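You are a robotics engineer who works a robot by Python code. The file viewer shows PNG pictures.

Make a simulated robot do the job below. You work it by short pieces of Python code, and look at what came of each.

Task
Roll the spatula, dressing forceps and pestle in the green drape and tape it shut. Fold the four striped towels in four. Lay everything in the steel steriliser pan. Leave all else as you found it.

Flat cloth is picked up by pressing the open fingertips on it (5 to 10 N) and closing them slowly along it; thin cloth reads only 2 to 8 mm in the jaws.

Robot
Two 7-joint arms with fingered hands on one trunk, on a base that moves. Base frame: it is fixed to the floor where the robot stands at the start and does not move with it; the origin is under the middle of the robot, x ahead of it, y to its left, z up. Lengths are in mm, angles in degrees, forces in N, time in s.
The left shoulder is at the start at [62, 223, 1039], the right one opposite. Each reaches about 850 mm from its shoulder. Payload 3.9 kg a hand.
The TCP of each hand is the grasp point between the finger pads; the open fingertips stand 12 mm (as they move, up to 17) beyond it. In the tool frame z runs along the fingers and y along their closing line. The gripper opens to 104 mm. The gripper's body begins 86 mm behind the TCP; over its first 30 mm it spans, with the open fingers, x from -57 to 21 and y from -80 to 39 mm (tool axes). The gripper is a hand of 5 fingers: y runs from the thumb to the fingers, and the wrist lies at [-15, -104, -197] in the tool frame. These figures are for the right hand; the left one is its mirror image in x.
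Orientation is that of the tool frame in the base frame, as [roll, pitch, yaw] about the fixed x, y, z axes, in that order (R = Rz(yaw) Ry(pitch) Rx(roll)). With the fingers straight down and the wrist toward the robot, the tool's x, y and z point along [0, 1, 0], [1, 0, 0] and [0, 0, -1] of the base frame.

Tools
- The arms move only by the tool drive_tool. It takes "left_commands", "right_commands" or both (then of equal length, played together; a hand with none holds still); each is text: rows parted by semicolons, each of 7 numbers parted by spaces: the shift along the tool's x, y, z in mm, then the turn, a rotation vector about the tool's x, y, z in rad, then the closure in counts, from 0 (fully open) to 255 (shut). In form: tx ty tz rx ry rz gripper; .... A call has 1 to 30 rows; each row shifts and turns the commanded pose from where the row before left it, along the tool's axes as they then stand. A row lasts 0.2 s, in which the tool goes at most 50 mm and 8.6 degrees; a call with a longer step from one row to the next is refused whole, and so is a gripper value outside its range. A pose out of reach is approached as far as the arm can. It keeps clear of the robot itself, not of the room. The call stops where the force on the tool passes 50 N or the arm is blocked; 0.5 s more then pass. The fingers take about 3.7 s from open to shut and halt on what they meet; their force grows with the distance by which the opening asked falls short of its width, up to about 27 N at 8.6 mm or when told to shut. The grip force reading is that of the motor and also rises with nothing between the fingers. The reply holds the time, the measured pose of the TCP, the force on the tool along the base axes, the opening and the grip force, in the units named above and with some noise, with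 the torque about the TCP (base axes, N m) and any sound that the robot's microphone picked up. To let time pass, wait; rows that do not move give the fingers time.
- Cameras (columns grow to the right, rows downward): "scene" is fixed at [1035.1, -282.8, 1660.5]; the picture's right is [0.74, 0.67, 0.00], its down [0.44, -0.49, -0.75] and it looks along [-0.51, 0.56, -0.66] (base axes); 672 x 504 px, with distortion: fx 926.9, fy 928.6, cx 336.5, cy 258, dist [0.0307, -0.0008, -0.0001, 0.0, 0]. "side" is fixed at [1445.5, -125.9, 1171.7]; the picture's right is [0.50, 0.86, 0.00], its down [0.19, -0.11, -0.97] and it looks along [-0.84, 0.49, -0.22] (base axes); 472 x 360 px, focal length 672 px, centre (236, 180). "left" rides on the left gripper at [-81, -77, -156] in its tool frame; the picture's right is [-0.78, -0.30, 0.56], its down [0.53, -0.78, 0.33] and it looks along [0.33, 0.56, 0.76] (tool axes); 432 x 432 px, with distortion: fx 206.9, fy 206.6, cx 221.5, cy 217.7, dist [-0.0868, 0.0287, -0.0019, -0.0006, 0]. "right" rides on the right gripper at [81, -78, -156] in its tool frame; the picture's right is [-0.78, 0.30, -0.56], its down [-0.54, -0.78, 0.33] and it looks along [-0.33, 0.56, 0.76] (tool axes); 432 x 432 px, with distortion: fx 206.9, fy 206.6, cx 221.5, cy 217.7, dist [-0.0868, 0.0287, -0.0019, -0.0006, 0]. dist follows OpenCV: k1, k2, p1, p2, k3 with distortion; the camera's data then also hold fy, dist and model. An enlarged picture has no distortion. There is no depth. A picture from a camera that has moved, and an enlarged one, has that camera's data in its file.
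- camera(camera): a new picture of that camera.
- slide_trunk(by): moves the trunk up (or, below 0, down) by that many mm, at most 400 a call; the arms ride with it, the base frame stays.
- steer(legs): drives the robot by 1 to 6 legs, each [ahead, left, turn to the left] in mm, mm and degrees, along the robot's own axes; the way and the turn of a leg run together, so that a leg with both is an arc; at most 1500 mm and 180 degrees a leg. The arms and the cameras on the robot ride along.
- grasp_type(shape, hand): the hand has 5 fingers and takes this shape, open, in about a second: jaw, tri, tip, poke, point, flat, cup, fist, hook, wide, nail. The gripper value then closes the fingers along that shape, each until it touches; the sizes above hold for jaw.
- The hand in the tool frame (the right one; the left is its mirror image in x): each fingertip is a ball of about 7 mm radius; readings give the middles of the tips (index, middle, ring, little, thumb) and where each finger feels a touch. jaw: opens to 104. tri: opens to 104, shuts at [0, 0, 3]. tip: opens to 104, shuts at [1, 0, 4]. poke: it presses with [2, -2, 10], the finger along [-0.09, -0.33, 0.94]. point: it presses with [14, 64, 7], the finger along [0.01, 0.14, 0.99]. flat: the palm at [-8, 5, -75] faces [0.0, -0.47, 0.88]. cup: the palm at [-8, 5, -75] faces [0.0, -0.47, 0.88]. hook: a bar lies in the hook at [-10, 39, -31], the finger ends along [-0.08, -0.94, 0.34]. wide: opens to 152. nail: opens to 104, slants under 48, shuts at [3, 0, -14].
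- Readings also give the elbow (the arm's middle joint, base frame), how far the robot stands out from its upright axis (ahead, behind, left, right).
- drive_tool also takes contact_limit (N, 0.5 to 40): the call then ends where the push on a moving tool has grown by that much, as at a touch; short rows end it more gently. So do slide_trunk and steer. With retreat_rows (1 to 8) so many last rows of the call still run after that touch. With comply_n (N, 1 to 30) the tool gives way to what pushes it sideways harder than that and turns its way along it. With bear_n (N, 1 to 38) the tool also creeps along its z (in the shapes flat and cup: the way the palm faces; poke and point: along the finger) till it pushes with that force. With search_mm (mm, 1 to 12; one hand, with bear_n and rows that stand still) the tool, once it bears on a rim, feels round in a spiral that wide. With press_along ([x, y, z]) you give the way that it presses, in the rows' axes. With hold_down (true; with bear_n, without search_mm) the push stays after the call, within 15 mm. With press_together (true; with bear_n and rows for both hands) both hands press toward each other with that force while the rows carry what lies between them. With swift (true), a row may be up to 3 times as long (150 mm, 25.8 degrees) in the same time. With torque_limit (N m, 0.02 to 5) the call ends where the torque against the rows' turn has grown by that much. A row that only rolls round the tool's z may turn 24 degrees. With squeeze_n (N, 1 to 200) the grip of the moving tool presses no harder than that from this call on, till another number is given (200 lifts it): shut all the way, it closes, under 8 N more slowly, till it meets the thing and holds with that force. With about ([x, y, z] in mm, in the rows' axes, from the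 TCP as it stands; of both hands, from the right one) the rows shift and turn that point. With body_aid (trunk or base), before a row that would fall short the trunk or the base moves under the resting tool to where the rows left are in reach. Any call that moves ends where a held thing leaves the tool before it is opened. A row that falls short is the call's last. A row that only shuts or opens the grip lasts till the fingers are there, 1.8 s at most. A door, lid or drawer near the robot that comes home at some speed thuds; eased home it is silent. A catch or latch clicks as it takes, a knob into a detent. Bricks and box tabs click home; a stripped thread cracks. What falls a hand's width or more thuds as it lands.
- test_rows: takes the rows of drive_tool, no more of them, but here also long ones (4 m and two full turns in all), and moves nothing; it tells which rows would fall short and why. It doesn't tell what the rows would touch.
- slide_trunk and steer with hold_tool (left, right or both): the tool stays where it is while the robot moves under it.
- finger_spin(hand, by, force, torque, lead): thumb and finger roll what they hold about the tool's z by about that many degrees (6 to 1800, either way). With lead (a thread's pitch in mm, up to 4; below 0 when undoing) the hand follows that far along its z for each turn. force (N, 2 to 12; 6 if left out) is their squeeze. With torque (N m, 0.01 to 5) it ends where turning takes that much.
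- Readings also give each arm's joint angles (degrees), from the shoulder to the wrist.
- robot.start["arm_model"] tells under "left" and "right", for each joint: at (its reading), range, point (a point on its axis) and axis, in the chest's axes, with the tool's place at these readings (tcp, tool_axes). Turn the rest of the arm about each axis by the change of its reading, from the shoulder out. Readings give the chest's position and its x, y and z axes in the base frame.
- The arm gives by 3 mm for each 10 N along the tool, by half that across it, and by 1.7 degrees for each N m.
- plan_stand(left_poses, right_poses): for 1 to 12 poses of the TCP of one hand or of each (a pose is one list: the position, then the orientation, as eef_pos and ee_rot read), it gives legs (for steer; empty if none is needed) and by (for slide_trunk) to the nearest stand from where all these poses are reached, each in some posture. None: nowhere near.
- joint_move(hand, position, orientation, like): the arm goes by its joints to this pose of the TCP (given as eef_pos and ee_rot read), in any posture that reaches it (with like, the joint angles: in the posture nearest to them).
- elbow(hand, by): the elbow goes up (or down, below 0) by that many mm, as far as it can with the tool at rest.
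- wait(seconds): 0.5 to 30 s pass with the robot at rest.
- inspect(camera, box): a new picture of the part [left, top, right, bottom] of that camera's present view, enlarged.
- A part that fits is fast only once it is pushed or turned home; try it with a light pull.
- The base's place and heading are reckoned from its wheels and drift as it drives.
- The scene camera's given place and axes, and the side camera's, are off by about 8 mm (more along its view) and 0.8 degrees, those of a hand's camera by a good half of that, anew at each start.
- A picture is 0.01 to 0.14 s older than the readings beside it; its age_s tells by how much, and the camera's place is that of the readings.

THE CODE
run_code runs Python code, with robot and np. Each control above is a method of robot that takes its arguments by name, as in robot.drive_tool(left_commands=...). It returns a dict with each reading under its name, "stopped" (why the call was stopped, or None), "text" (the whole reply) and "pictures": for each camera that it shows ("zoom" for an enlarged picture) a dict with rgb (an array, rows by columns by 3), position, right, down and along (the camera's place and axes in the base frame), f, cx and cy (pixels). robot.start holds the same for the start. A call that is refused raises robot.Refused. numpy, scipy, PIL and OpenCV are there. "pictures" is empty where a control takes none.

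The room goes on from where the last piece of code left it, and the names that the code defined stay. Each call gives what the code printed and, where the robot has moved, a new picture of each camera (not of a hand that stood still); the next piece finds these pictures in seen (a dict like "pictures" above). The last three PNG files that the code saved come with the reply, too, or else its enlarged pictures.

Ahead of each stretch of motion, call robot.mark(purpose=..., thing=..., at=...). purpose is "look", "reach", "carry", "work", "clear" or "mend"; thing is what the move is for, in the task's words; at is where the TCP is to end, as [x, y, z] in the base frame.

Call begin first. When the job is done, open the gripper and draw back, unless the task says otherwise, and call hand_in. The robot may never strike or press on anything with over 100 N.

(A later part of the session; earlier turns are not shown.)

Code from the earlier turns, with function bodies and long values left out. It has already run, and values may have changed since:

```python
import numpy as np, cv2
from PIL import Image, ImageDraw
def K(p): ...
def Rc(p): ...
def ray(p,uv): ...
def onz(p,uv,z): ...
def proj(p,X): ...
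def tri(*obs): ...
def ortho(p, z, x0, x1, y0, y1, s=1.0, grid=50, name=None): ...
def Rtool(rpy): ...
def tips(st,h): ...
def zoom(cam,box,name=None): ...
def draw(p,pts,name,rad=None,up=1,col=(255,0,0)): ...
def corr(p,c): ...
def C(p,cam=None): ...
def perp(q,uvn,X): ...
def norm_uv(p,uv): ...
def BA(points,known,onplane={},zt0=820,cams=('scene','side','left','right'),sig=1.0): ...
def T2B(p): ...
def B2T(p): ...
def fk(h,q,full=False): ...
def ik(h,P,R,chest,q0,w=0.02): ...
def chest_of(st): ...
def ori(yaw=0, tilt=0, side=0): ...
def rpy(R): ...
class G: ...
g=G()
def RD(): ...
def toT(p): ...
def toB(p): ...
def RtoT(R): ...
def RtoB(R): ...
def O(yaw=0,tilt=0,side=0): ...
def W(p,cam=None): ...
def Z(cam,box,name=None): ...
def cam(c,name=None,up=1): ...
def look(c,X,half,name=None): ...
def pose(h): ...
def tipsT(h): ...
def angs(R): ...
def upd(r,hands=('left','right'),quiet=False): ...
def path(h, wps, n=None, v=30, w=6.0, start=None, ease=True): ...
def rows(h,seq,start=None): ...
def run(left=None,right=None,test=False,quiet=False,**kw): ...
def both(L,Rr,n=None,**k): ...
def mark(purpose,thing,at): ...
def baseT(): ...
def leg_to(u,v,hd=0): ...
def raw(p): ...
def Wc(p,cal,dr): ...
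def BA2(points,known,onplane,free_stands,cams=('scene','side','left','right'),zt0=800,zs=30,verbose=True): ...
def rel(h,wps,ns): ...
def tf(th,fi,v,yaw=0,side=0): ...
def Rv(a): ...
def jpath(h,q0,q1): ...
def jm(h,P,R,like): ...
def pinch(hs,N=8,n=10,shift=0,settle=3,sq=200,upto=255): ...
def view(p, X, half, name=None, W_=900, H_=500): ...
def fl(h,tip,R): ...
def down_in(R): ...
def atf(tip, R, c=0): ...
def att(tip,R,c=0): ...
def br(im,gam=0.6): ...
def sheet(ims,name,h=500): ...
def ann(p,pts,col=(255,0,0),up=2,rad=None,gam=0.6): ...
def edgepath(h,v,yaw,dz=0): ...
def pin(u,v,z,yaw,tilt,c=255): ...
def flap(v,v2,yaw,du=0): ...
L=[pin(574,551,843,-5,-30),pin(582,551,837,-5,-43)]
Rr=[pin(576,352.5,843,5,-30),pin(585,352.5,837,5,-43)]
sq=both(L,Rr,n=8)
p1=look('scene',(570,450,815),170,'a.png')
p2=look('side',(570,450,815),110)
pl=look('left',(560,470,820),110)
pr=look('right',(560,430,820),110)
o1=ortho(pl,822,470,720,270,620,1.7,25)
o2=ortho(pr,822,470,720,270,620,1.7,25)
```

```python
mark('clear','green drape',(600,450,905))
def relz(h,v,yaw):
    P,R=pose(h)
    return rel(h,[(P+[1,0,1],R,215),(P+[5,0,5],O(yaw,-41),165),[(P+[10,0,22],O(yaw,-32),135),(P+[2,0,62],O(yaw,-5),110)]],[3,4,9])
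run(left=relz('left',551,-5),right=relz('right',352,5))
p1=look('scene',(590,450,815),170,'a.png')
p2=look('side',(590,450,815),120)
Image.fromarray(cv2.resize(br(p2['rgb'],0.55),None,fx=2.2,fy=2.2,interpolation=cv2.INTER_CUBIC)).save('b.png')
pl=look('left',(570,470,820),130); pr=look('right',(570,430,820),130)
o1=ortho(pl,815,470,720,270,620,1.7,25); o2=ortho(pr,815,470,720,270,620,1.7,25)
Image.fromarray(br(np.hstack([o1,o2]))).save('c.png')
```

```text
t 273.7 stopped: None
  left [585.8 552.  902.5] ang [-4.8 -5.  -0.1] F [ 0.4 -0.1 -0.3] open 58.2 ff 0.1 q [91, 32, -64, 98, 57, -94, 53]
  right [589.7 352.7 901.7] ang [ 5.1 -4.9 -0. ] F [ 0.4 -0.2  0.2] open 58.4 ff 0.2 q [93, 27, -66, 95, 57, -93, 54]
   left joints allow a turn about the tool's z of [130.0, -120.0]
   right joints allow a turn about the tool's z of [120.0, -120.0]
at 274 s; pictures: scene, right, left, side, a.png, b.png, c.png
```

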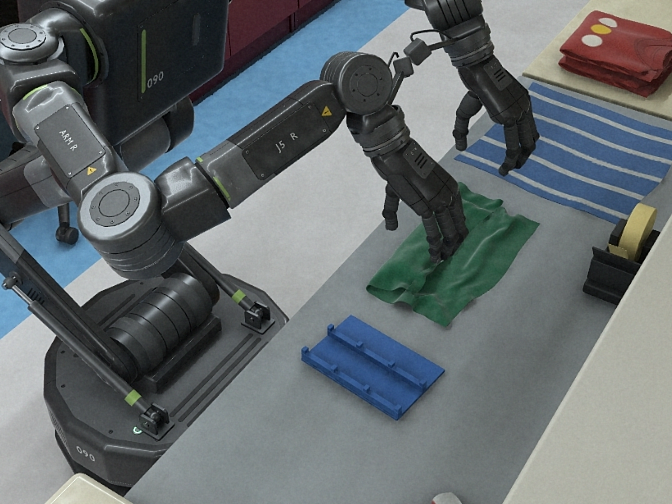

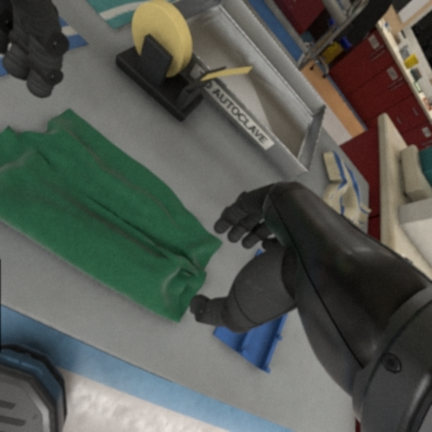

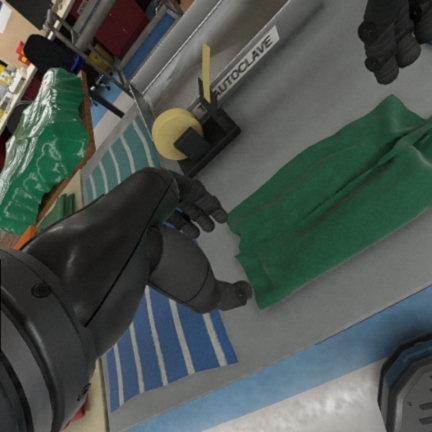

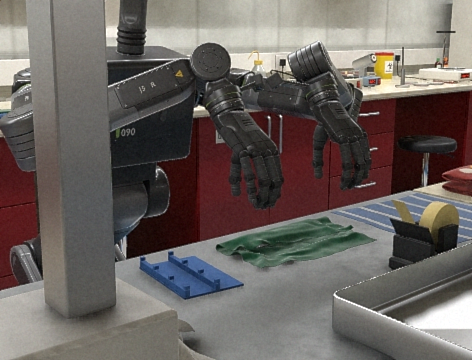

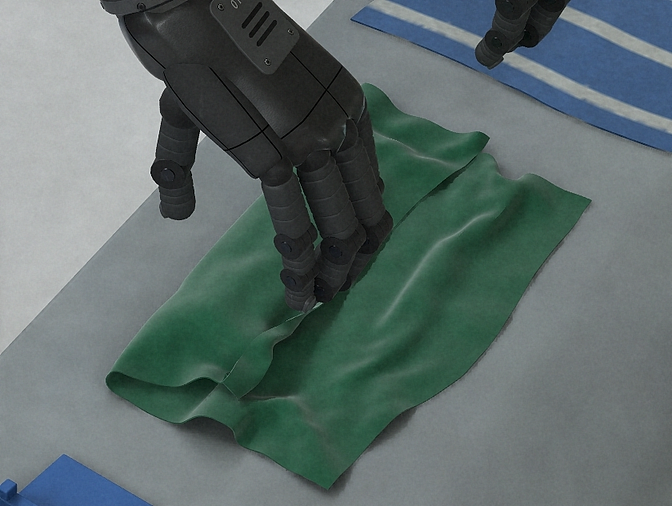

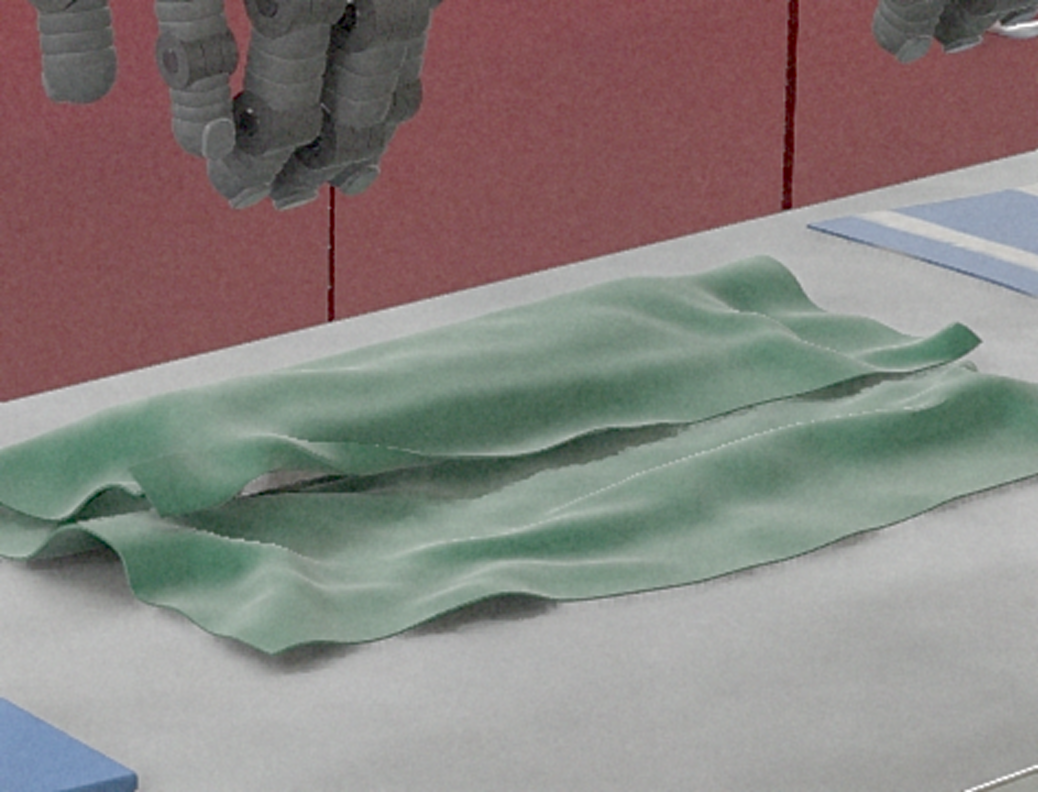

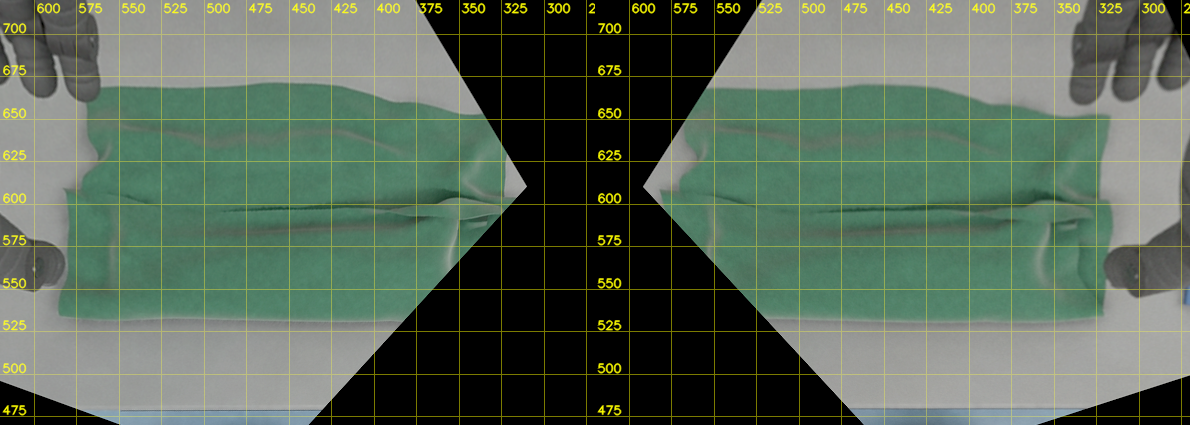

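```python
p1=look('scene',(610,440,805),170,'a.png')
ortho(p1,803,500,720,270,620,3,25,'b.png')
pl=look('left',(650,555,803),70); pr=look('right',(640,325,803),70)
o1=ortho(pl,803,570,700,490,620,4,10); o2=ortho(pr,803,570,700,270,400,4,10)
Image.fromarray(br(np.hstack([o1,o2]))).save('c.png')
am=robot.start['arm_model']; print(am['left']['range'],am['right']['range'])
for h,v,sg in (('left',540,-1),('right',340,1)):
    for yaw in (90,105,120):
        for P,R in [((650,v,813),O(sg*yaw,2)),((650,v,813),Rv(-15)@O(sg*yaw,2)),((570,v,890),Rv(25)@O(sg*yaw,2)),((500,v,835),Rv(50)@O(sg*yaw,2))]:
            q=np.array(g.st[h+'_joint angles'],float)
            q,e,_=ik(h,toB(P),RtoB(R),chest_of(g.st),q); print(h,yaw,P,np.round(q),np.round(e,2))
```

```text
[[-66.0, 170.0], [-23.0, 147.0], [-147.0, 147.0], [2.0, 144.0], [-164.0, 164.0], [-115.0, 115.0], [-172.0, 172.0]] [[-66.0, 170.0], [-23.0, 147.0], [-147.0, 147.0], [2.0, 144.0], [-164.0, 164.0], [-115.0, 115.0], [-172.0, 172.0]]
left 90 (650, 540, 813) [ 88.  20. -64.  47. 103. -81. -67.] 0.01
left 90 (650, 540, 813) [ 95.   3. -61.   8. 102. -96. -78.] 8.11
left 90 (570, 540, 890) [ 86.  44. -64. 101.  89. -62. -45.] 0.0
left 90 (500, 540, 835) [ 60.  55. -58. 131.  45. -47. -32.] 0.02
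left 105 (650, 540, 813) [ 92.  11. -66.  27. 105. -92. -88.] 0.05
left 105 (650, 540, 813) [  96.    3.  -71.    7.  111. -100.  -91.] 27.3
left 105 (570, 540, 890) [ 91.  41. -68.  95.  98. -69. -62.] 0.0
left 105 (500, 540, 835) [ 69.  54. -63. 128.  58. -53. -49.] 0.01
left 120 (650, 540, 813) [  97.    1.  -70.    8.  106. -101. -110.] 10.97
left 120 (650, 540, 813) [  96.    2.  -76.    7.  115. -105. -103.] 45.38
left 120 (570, 540, 890) [ 96.  37. -73.  88. 105. -77. -77.] 0.01
left 120 (500, 540, 835) [ 79.  51. -70. 125.  67. -59. -61.] 0.01
right 90 (650, 340, 813) [ 89.  18. -65.  45. 102. -81. -68.] 0.01
right 90 (650, 340, 813) [ 96.   2. -66.   8. 105. -95. -78.] 10.68
right 90 (570, 340, 890) [ 87.  42. -65. 100.  89. -63. -46.] 0.0
right 90 (500, 340, 835) [ 61.  54. -59. 131.  46. -47. -33.] 0.02
right 105 (650, 340, 813) [ 93.   8. -64.  23. 103. -93. -90.] 0.09
right 105 (650, 340, 813) [  96.    1.  -70.    7.  110. -100.  -91.] 29.89
right 105 (570, 340, 890) [ 91.  39. -68.  93.  98. -70. -63.] 0.0
right 105 (500, 340, 835) [ 70.  52. -63. 128.  59. -53. -49.] 0.01
right 120 (650, 340, 813) [  97.    0.  -73.    8.  109. -100. -110.] 13.59
right 120 (650, 340, 813) [  96.    1.  -75.    7.  114. -105. -103.] 48.02
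right 120 (570, 340, 890) [ 97.  35. -73.  87. 105. -77. -78.] 0.01
right 120 (500, 340, 835) [ 80.  50. -71. 124.  68. -60. -62.] 0.01
at 274 s; pictures: a.png, b.png, c.png
```

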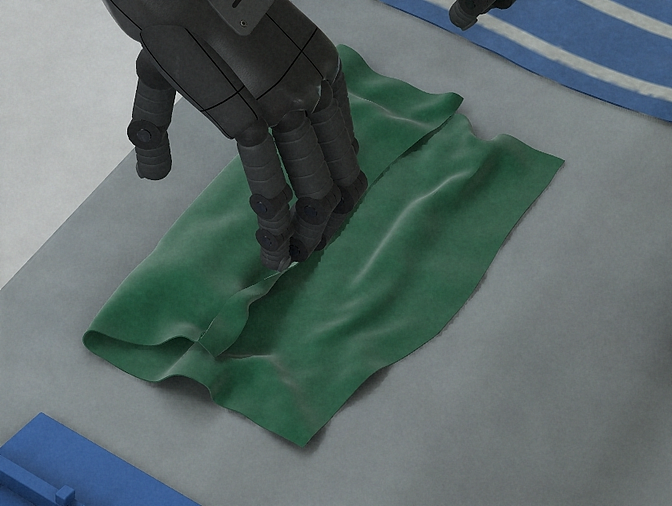

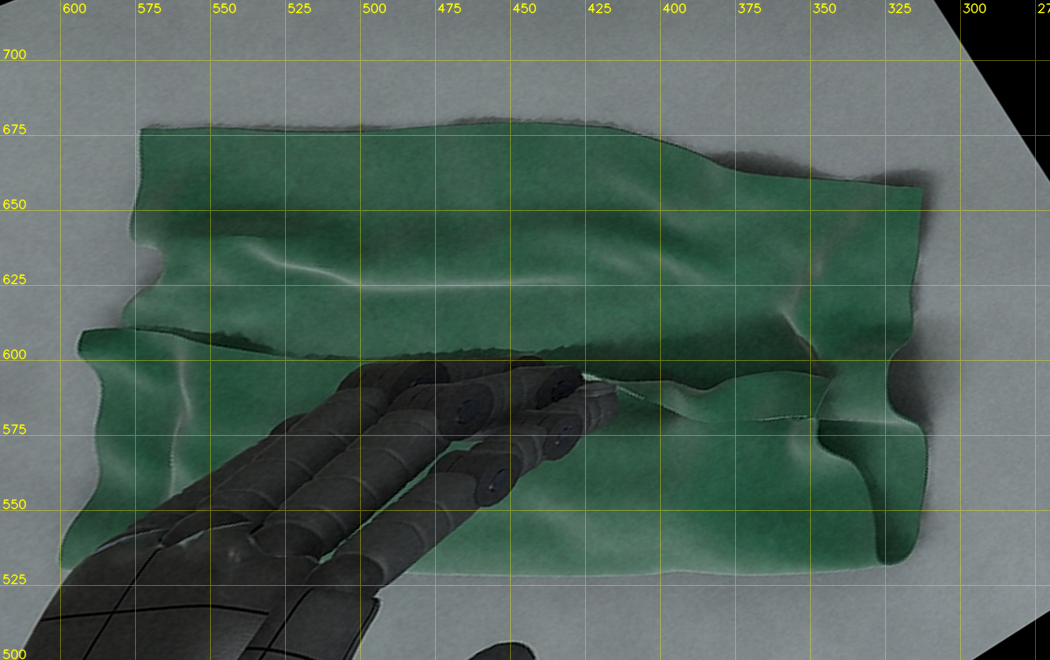

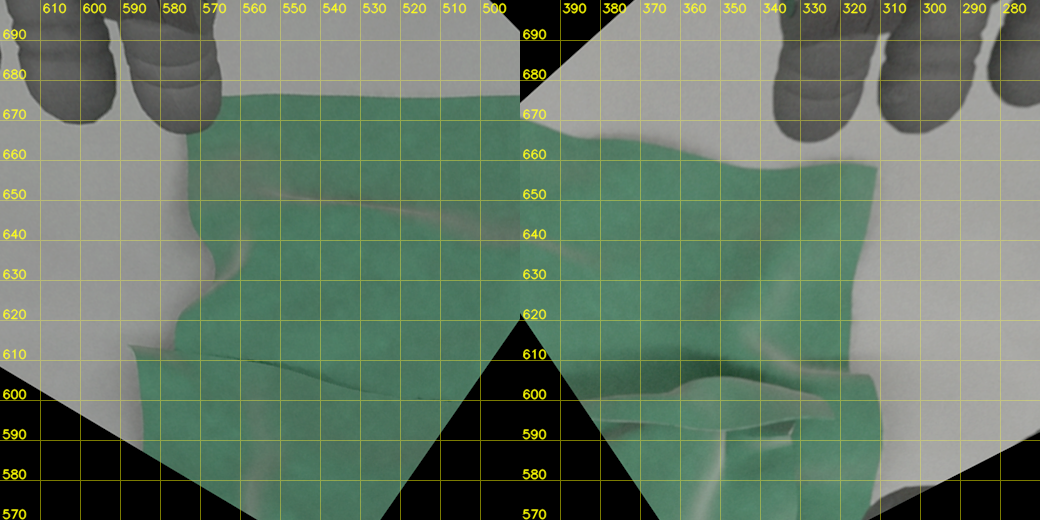

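```python
RL=O(-90,2); RR=O(90,2)
PL=np.array([660,530.5,815.5]); PR=np.array([643,354.5,816.0])
L=[((635,545,880),O(-55,0),125),(PL+[0,0,22],RL,135),(PL,RL,135)]
Rr=[((625,348,880),O(55,0),125),(PR+[0,0,22],RR,135),(PR,RR,135)]
sq=both(L,Rr,w=7)
run(**sq,test=True)
mark('reach','green drape',(PL+PR)/2)
run(**sq)
for h in ('left','right'): print(tipsT(h))
pl=look('left',(660,545,803),60); pr=look('right',(643,340,803),60)
sheet([ann(pl,[]),ann(pr,[])],'c.png',600)
p2=look('side',(640,450,815),130)
Image.fromarray(cv2.resize(br(p2['rgb'],0.55),None,fx=2.2,fy=2.2,interpolation=cv2.INTER_CUBIC)).save('b.png')
```

```text
17 rows: every row is in reach
left fingertips at the last pose, as now bent (base frame): [[562.0, 589.0, 813.0], [578.0, 592.0, 813.0], [595.0, 594.0, 817.0], [610.0, 594.0, 829.0], [556.0, 662.0, 811.0]]
right fingertips at the last pose, as now bent (base frame): [[561.0, 484.0, 814.0], [577.0, 486.0, 814.0], [594.0, 490.0, 818.0], [608.0, 495.0, 830.0], [578.0, 413.0, 813.0]]
t 278.2 stopped: None
  left [660.8 530.3 815.4] ang [-90.    1.9   0.2] F [ 0.1 -0.1  0.2] open 48.4 ff 0.0 q [87, 15, -55, 42, 94, -84, -68]
  right [642.5 354.3 817. ] ang [90.1  1.8  0.2] F [ 0.2 -0.2  0.4] open 49.4 ff 0.1 q [85, 17, -57, 50, 95, -84, -64]
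   left joints allow a turn about the tool's z of [10.0, -180.0]
   right joints allow a turn about the tool's z of [190.0, -20.0]
[[655.3 500.2 813.2]
 [671.4 499.5 812.8]
 [687.6 498.6 817. ]
 [702.6 496.5 828.4]
 [660.4 562.1 811.6]]
[[636.8 385.2 813.8]
 [653.1 385.6 814.7]
 [669.4 387.1 816.1]
 [685.7 387.1 830.3]
 [642.7 322.  813.8]]
at 278 s; pictures: scene, right, left, side, c.png, b.png
```

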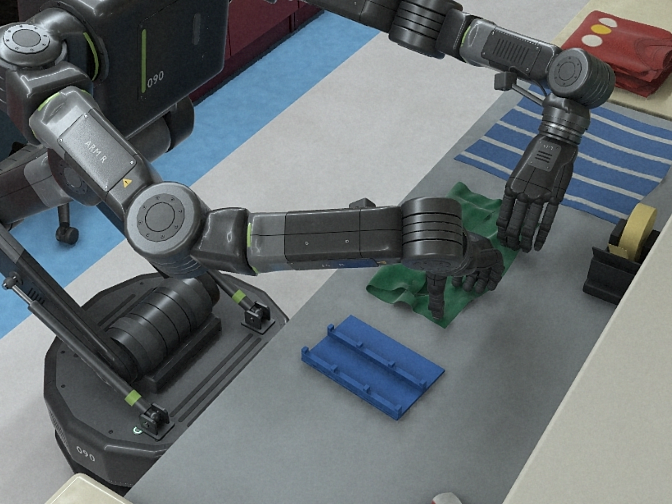

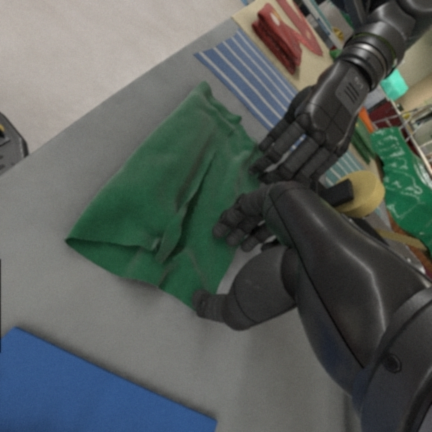

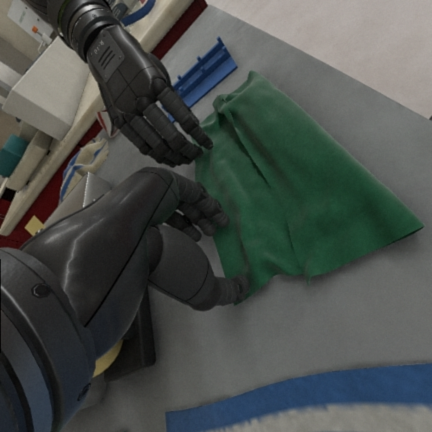

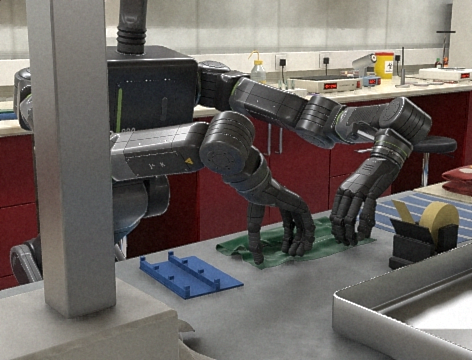

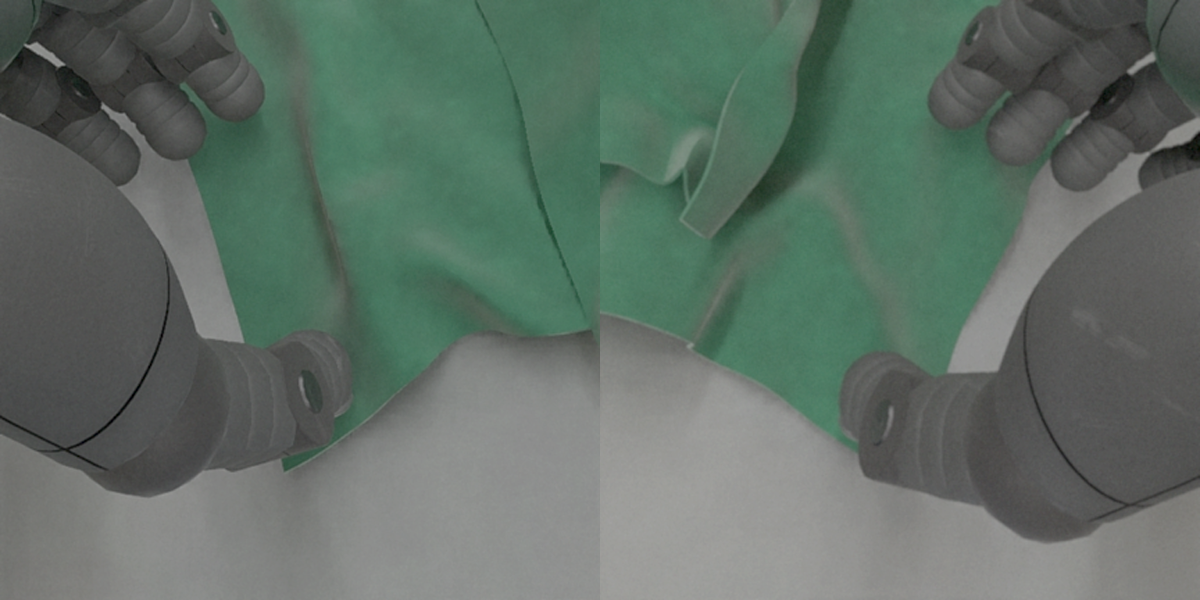

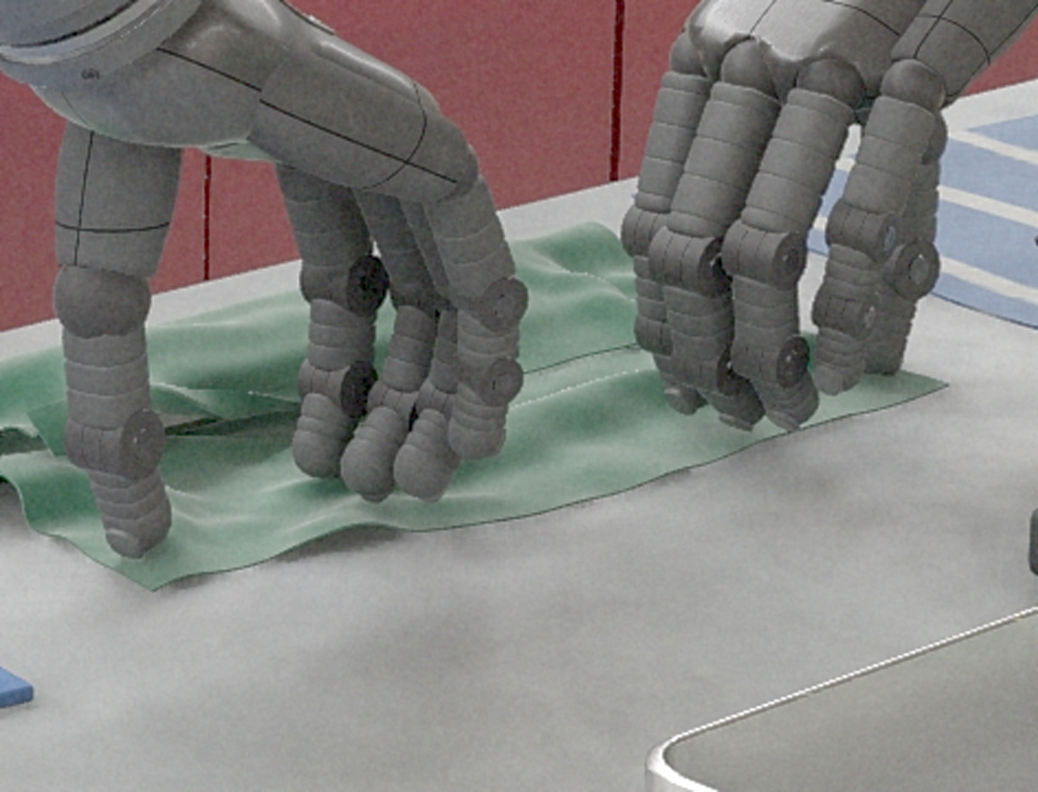

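```python
mark('work','green drape',(650,442,813))
sq={h:[(pose(h)[0]+[0,0,-2.5],pose(h)[1],135)] for h in ('left','right')}
run(**sq,quiet=True)
pinch(('left','right'),N=9,n=11,shift=21)
for h in ('left','right'): print(tipsT(h))
pl=look('left',(660,510,815),60); pr=look('right',(643,376,815),60)
sheet([ann(pl,[]),ann(pr,[])],'c.png',600)
p2=look('side',(640,450,815),130)
Image.fromarray(cv2.resize(br(p2['rgb'],0.55),None,fx=2.2,fy=2.2,interpolation=cv2.INTER_CUBIC)).save('b.png')
```

```text
t 282.7 stopped: None
  left [659.4 508.4 811.8] ang [-90.1   2.3   0.3] F [-1.2  0.6 10.7] open 6.2 ff 26.6 q [86, 12, -55, 41, 93, -83, -68]
  right [642.2 375.6 811.8] ang [90.1  2.2 -0.1] F [ 2.  -0.1  9.2] open 4.9 ff 27.1 q [85, 14, -57, 48, 94, -82, -64]
   left_mean force [0.33, 0.8, 9.89]
   left_touch [[-7.8, 12.1, 12.3], None, None, None, None]
   right_mean force [1.09, -0.82, 8.78]
   right_touch [[9.1, 9.5, 10.5], None, None, None, None]
   left joints allow a turn about the tool's z of [10.0, -180.0]
   right joints allow a turn about the tool's z of [180.0, -20.0]
[[[-3.6, 10.9, 3.5], [10.5, 8.9, 1.6], [27.3, 5.6, -0.5], [42.8, 8.0, -12.0], [1.6, -0.1, -0.5]], [[6.6, 8.4, 2.4], [-10.9, 8.2, 2.2], [-27.3, 5.6, 0.6], [-43.8, 6.3, -11.8], [-0.3, -1.3, -0.6]]]
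[[655.8 497.4 808.7]
 [669.9 499.4 810.6]
 [686.7 502.8 812.7]
 [702.1 500.8 824.3]
 [661.  508.5 812.3]]
[[635.6 384.1 809.7]
 [653.1 383.9 809.9]
 [669.5 381.3 811.5]
 [685.9 381.6 823.9]
 [642.5 374.3 812.4]]
at 284 s; pictures: scene, right, left, side, c.png, b.png
```

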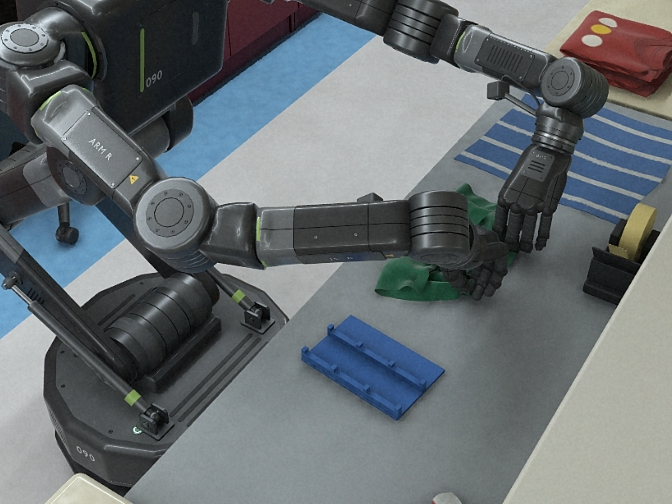

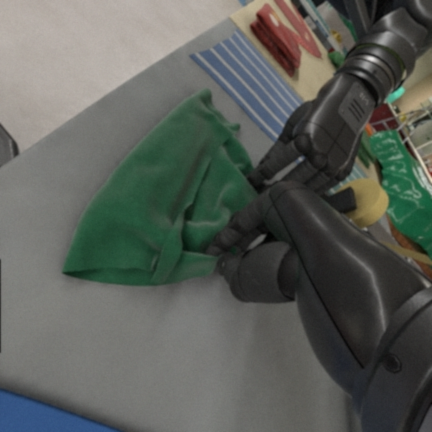

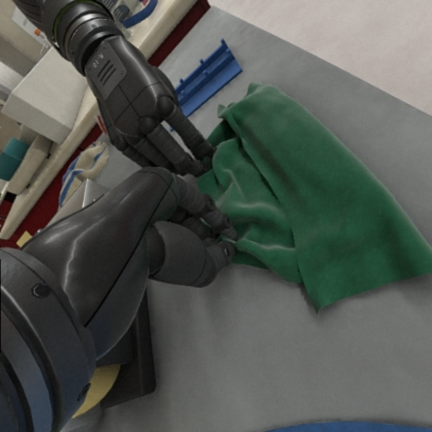

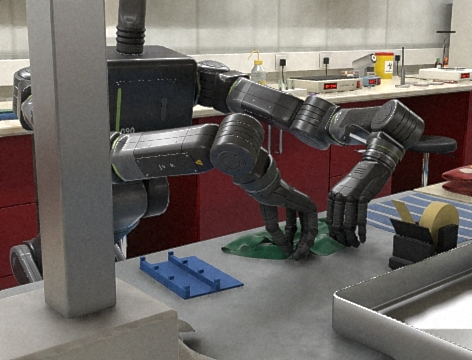

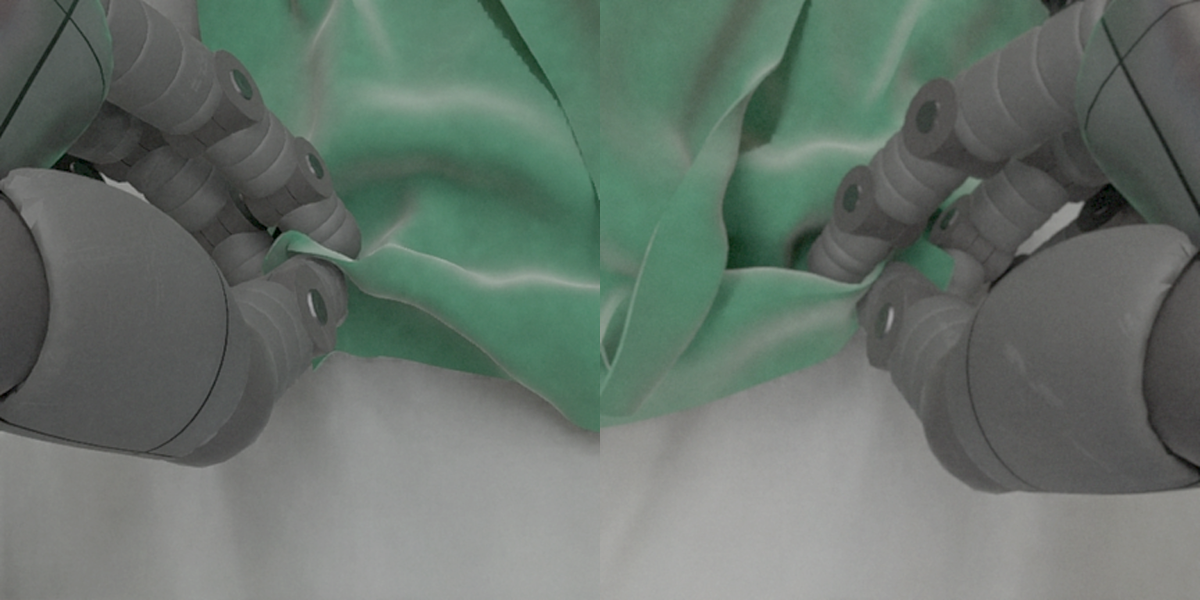

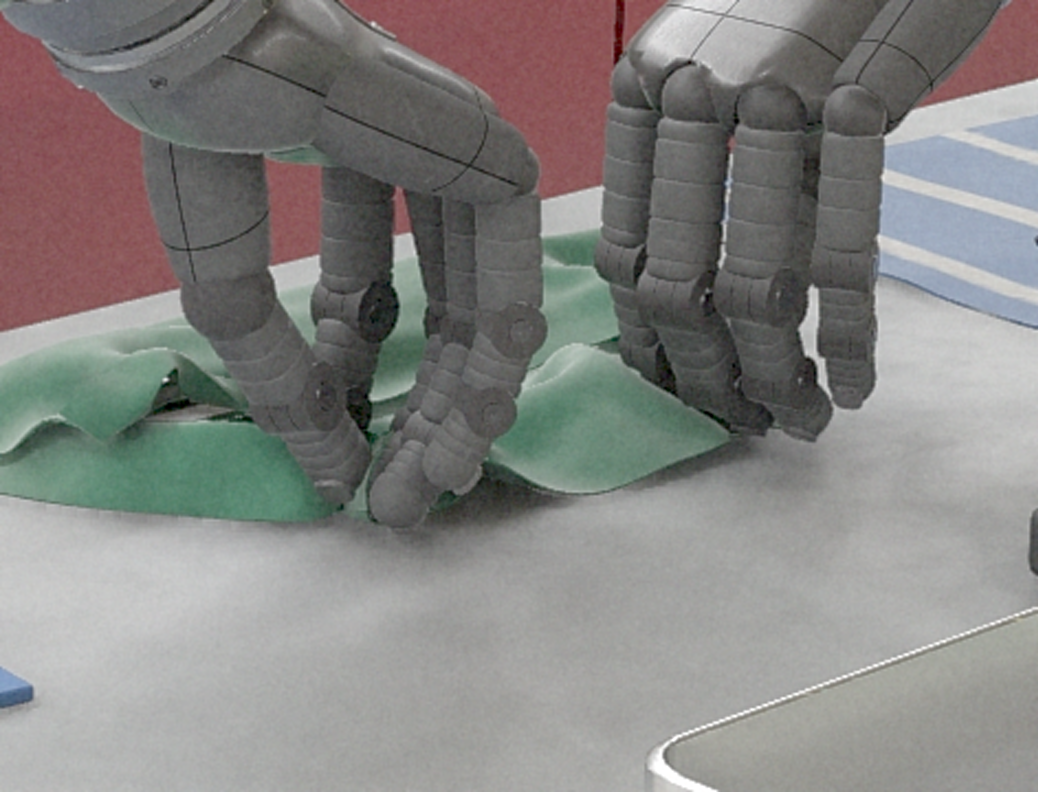

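```python
mark('work','green drape',(610,442,862))
L=[((655,513,828),Rv(3)@RL,255),((640,519,850),Rv(10)@RL,255),((618,521,866),Rv(18)@RL,255)]
Rr=[((640,371,828),Rv(3)@RR,255),((630,366,848),Rv(10)@RR,255),((612,364,861),Rv(18)@RR,255)]
sq=both(L,Rr,n=11)
run(**sq)
pl=look('left',(610,470,830),130); pr=look('right',(610,420,830),130)
sheet([ann(pl,[]),ann(pr,[])],'c.png',600)
p2=look('side',(600,450,830),130)
Image.fromarray(cv2.resize(br(p2['rgb'],0.55),None,fx=2.2,fy=2.2,interpolation=cv2.INTER_CUBIC)).save('b.png')
p1=look('scene',(590,450,825),170,'a.png')
```

```text
t 287.1 stopped: None
  left [619.2 521.8 860.1] ang [-90.6   1.4  17.6] F [-0.1 -0.1 -0.1] open 2.8 ff 27.1 q [80, 30, -53, 82, 85, -74, -53]
  right [612.8 363.8 854.5] ang [ 90.7   1.5 -17.6] F [0.6 0.5 0.3] open 2.2 ff 27.0 q [80, 29, -55, 82, 86, -73, -52]
   left joints allow a turn about the tool's z of [120.0, -130.0]
   right joints allow a turn about the tool's z of [130.0, -130.0]
at 287 s; pictures: scene, right, left, side, c.png, b.png, a.png
```

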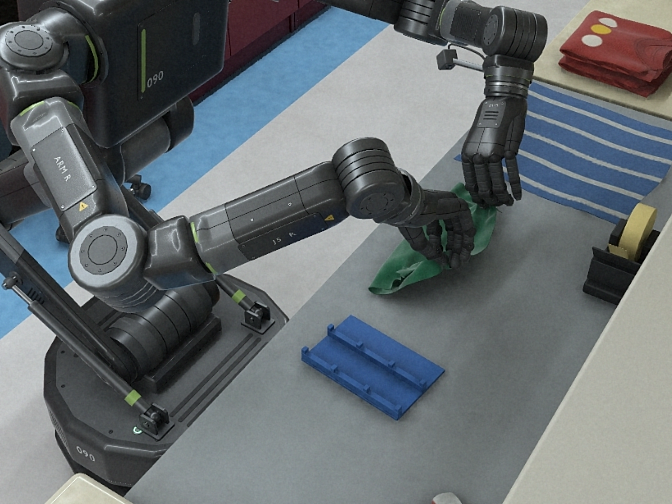

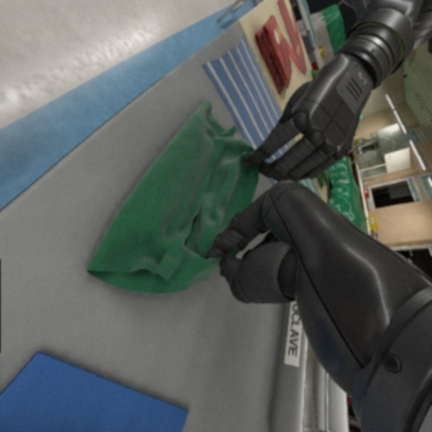

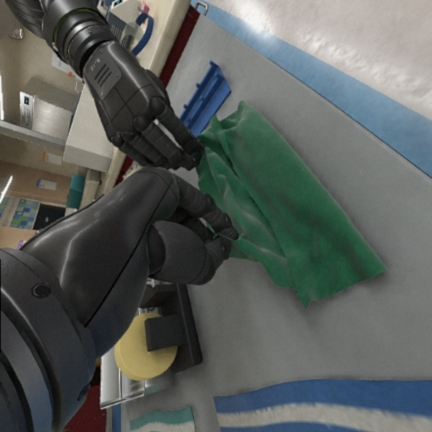

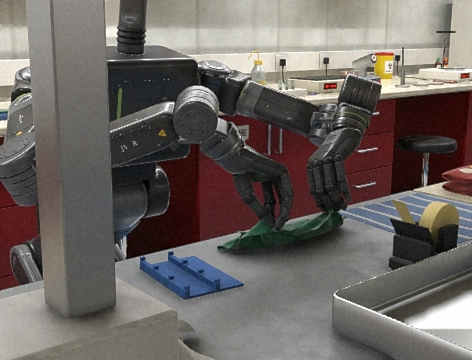

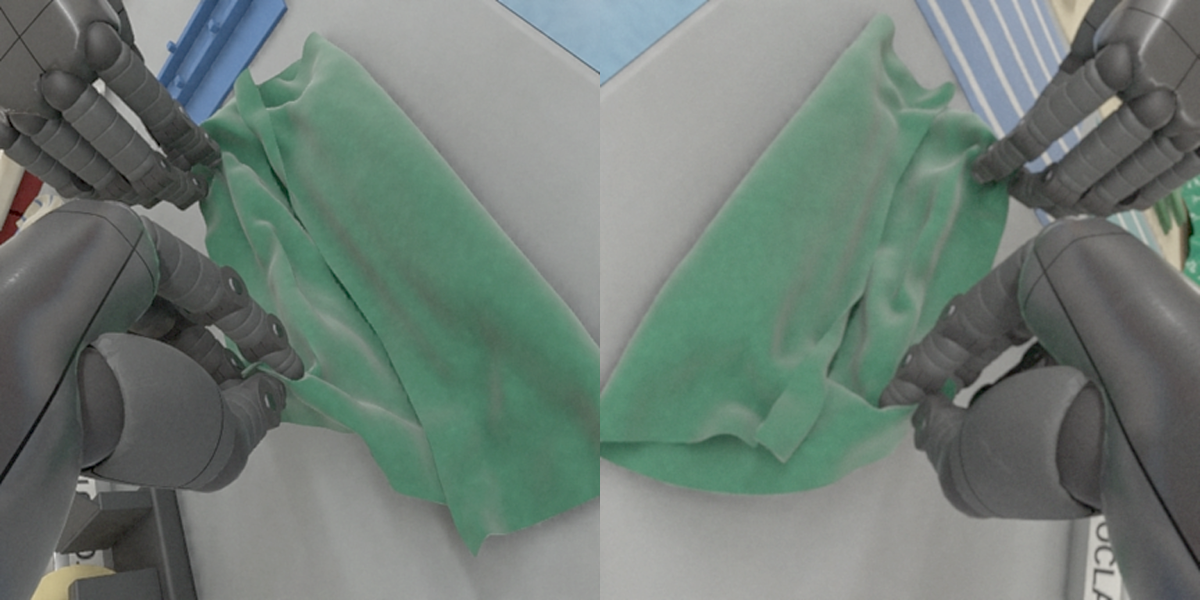

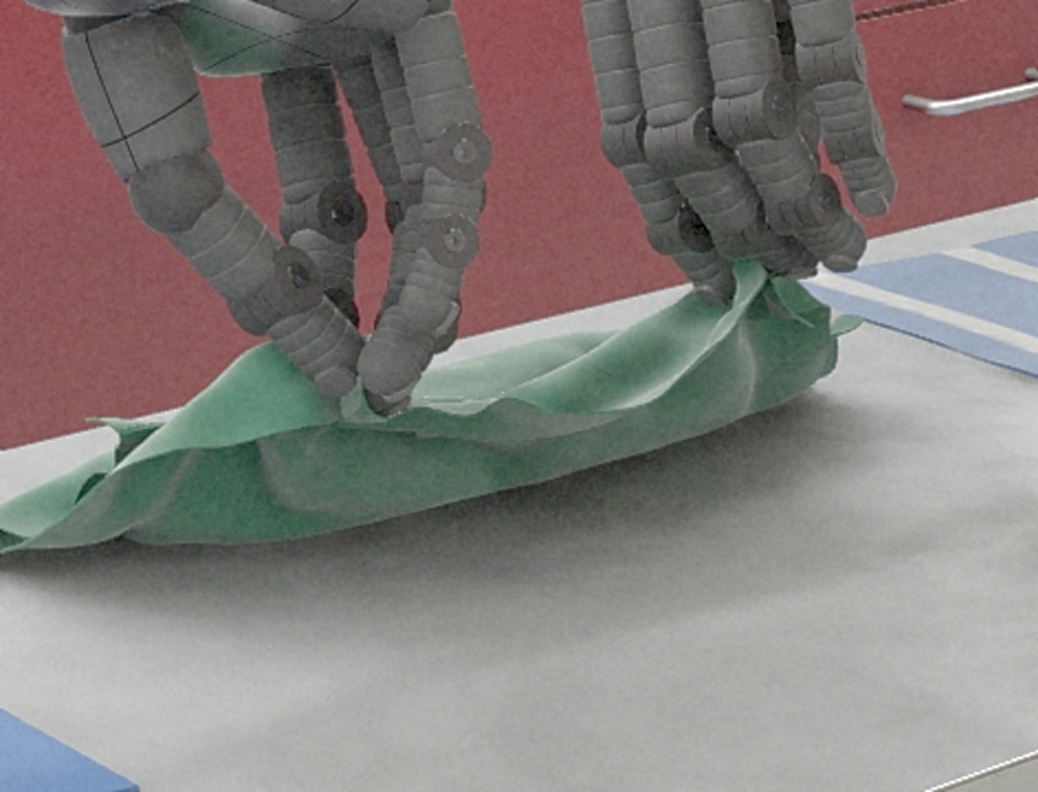

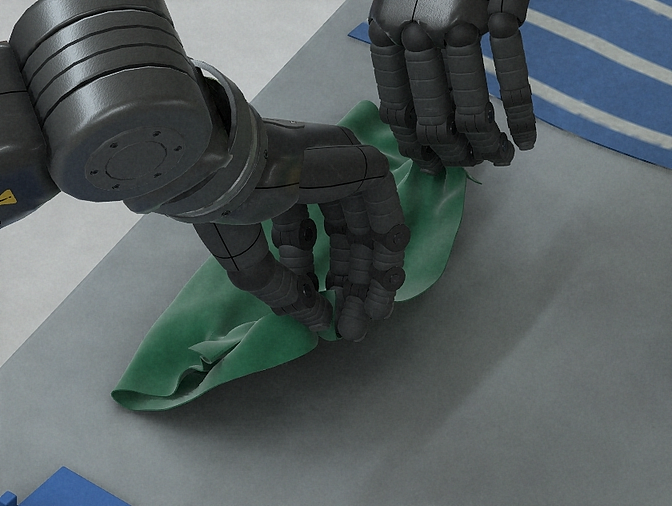

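```python
def onv(p,uv,v):
    o,d=ray(p,uv); return o+d*(v-o[1])/d[1]
def epi(pa,uva,pb,zs):
    return [onz(pa,uva,z) for z in zs]
# far edge points in side picture -> rays drawn in scene & hand pictures
pts=[]
for uv in [(500,400),(560,413),(620,410),(680,375),(715,335)]:
    uv=np.array(uv)/2.2
    o,d=ray(p2,uv); pts+= [o+d*(u-o[0])/d[0] for u in (600,620,640,660)]
    print(uv,[np.round(o+d*(u-o[0])/d[0]).tolist() for u in (620,640,660)])
Image.fromarray(ann(p1,pts,up=1.6,gam=0.7)).save('a.png')
pl=look('left',(620,440,835),90); pr=look('right',(620,450,835),90)
sheet([ann(pl,pts),ann(pr,pts)],'c.png',700)
for h in ('left','right'): print(tipsT(h))
```

```text
[227.3 181.8] [[620.0, 423.0, 839.0], [640.0, 403.0, 847.0], [660.0, 383.0, 856.0]]
[254.5 187.7] [[620.0, 444.0, 831.0], [640.0, 423.0, 840.0], [660.0, 402.0, 849.0]]
[281.8 186.4] [[620.0, 465.0, 828.0], [640.0, 444.0, 837.0], [660.0, 423.0, 846.0]]
[309.1 170.5] [[620.0, 487.0, 833.0], [640.0, 465.0, 842.0], [660.0, 443.0, 850.0]]
[325.  152.3] [[620.0, 499.0, 841.0], [640.0, 477.0, 850.0], [660.0, 455.0, 858.0]]
[[612.9 510.  853.5]
 [629.4 518.3 863.6]
 [644.7 517.1 868. ]
 [656.6 516.  884.9]
 [618.1 516.5 862. ]]
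[[610.8 368.6 851.9]
 [625.7 378.5 852.9]
 [638.7 367.1 861.5]
 [650.2 369.9 879.6]
 [619.9 370.2 859.9]]
at 287 s; pictures: a.png, c.png
```

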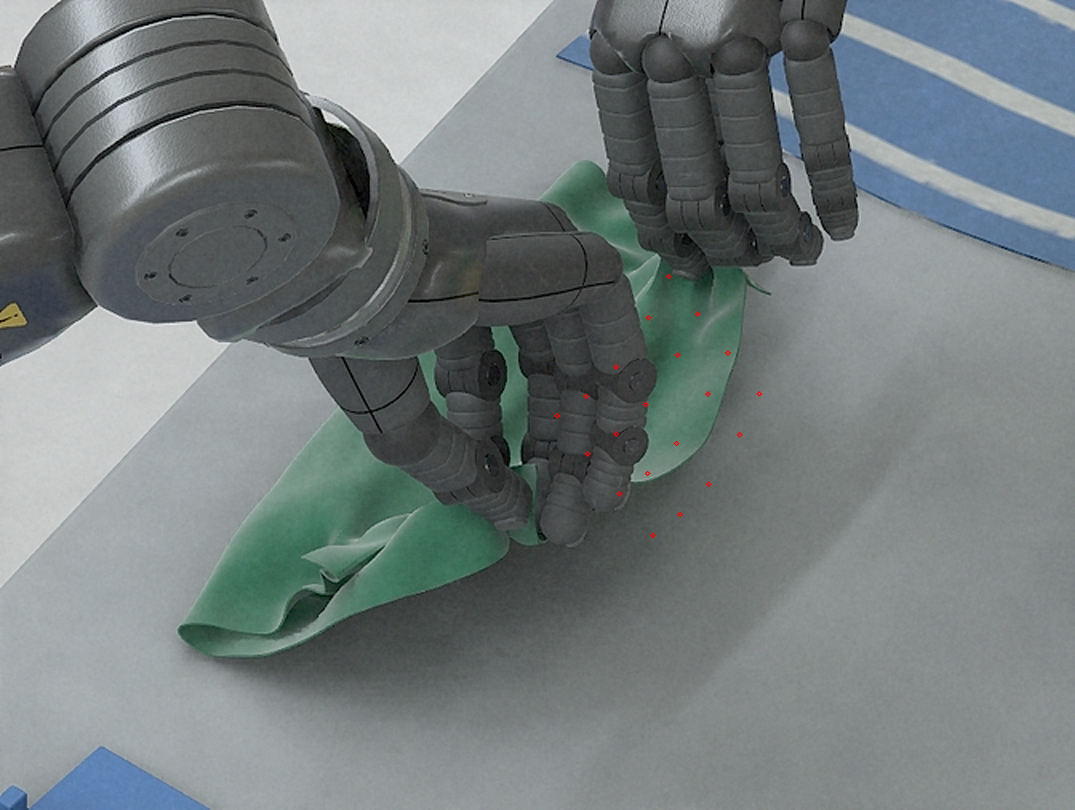

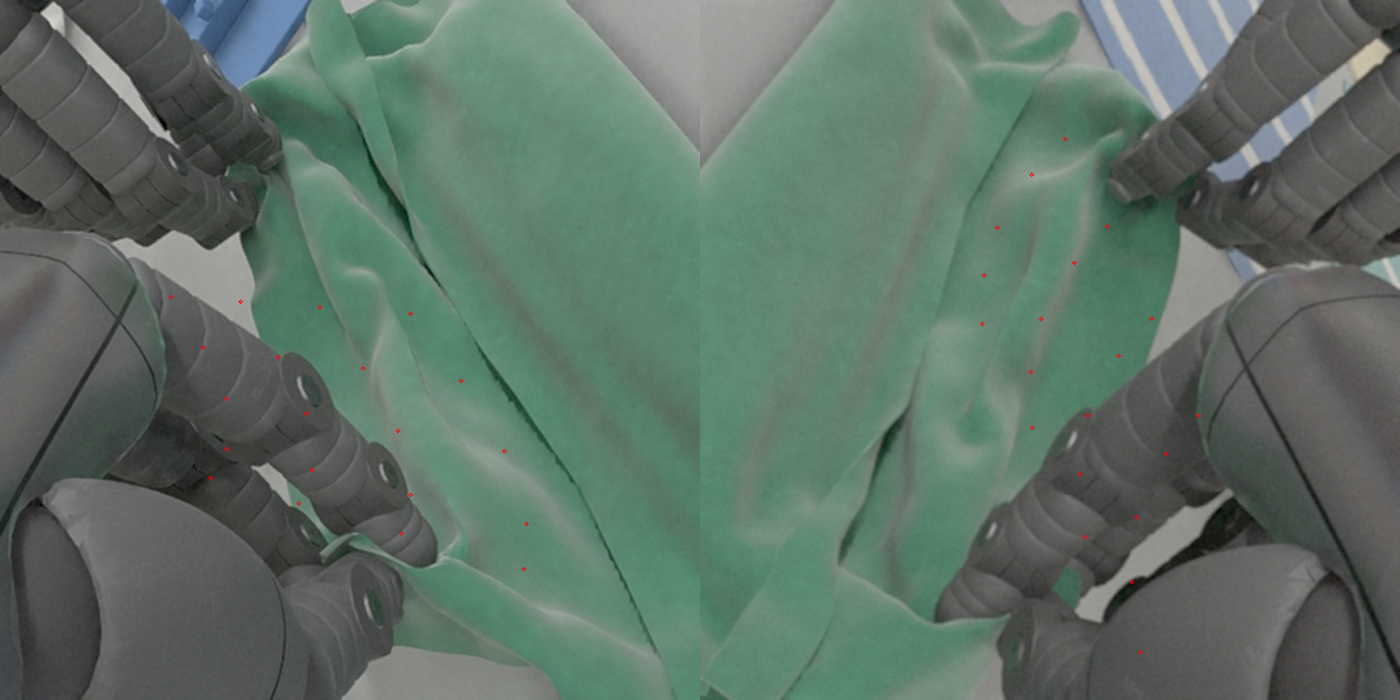

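```python
mark('work','green drape',(575,442,868))
L=[((602,528,869),Rv(33)@O(-84,2),255),((580,531,871),Rv(50)@O(-80,2),255)]
Rr=[((598,358,865),Rv(33)@O(84,2),255),((580,354,867),Rv(50)@O(80,2),255)]
sq=both(L,Rr,n=10)
run(**sq)
pl=look('left',(590,450,840),110); pr=look('right',(590,440,840),110)
sheet([ann(pl,[]),ann(pr,[])],'c.png',600)
p2=look('side',(590,450,835),130)
Image.fromarray(cv2.resize(br(p2['rgb'],0.55),None,fx=2.2,fy=2.2,interpolation=cv2.INTER_CUBIC)).save('b.png')
p1=look('scene',(580,450,830),170,'a.png')
```

```text
t 289.7 stopped: None
  left [579.9 530.9 871.2] ang [-85.    9.1  49.9] F [ 0.4 -1.4  0.3] open 1.8 ff 27.1 q [62, 45, -50, 118, 48, -48, -33]
  right [579.  354.6 867.4] ang [ 85.1   8.8 -50. ] F [1.1 2.8 0.5] open 2.1 ff 27.7 q [63, 44, -53, 117, 47, -47, -33]
   left joints allow a turn about the tool's z of [230.0, -90.0]
   right joints allow a turn about the tool's z of [90.0, -230.0]
at 290 s; pictures: scene, right, left, side, c.png, b.png, a.png
```

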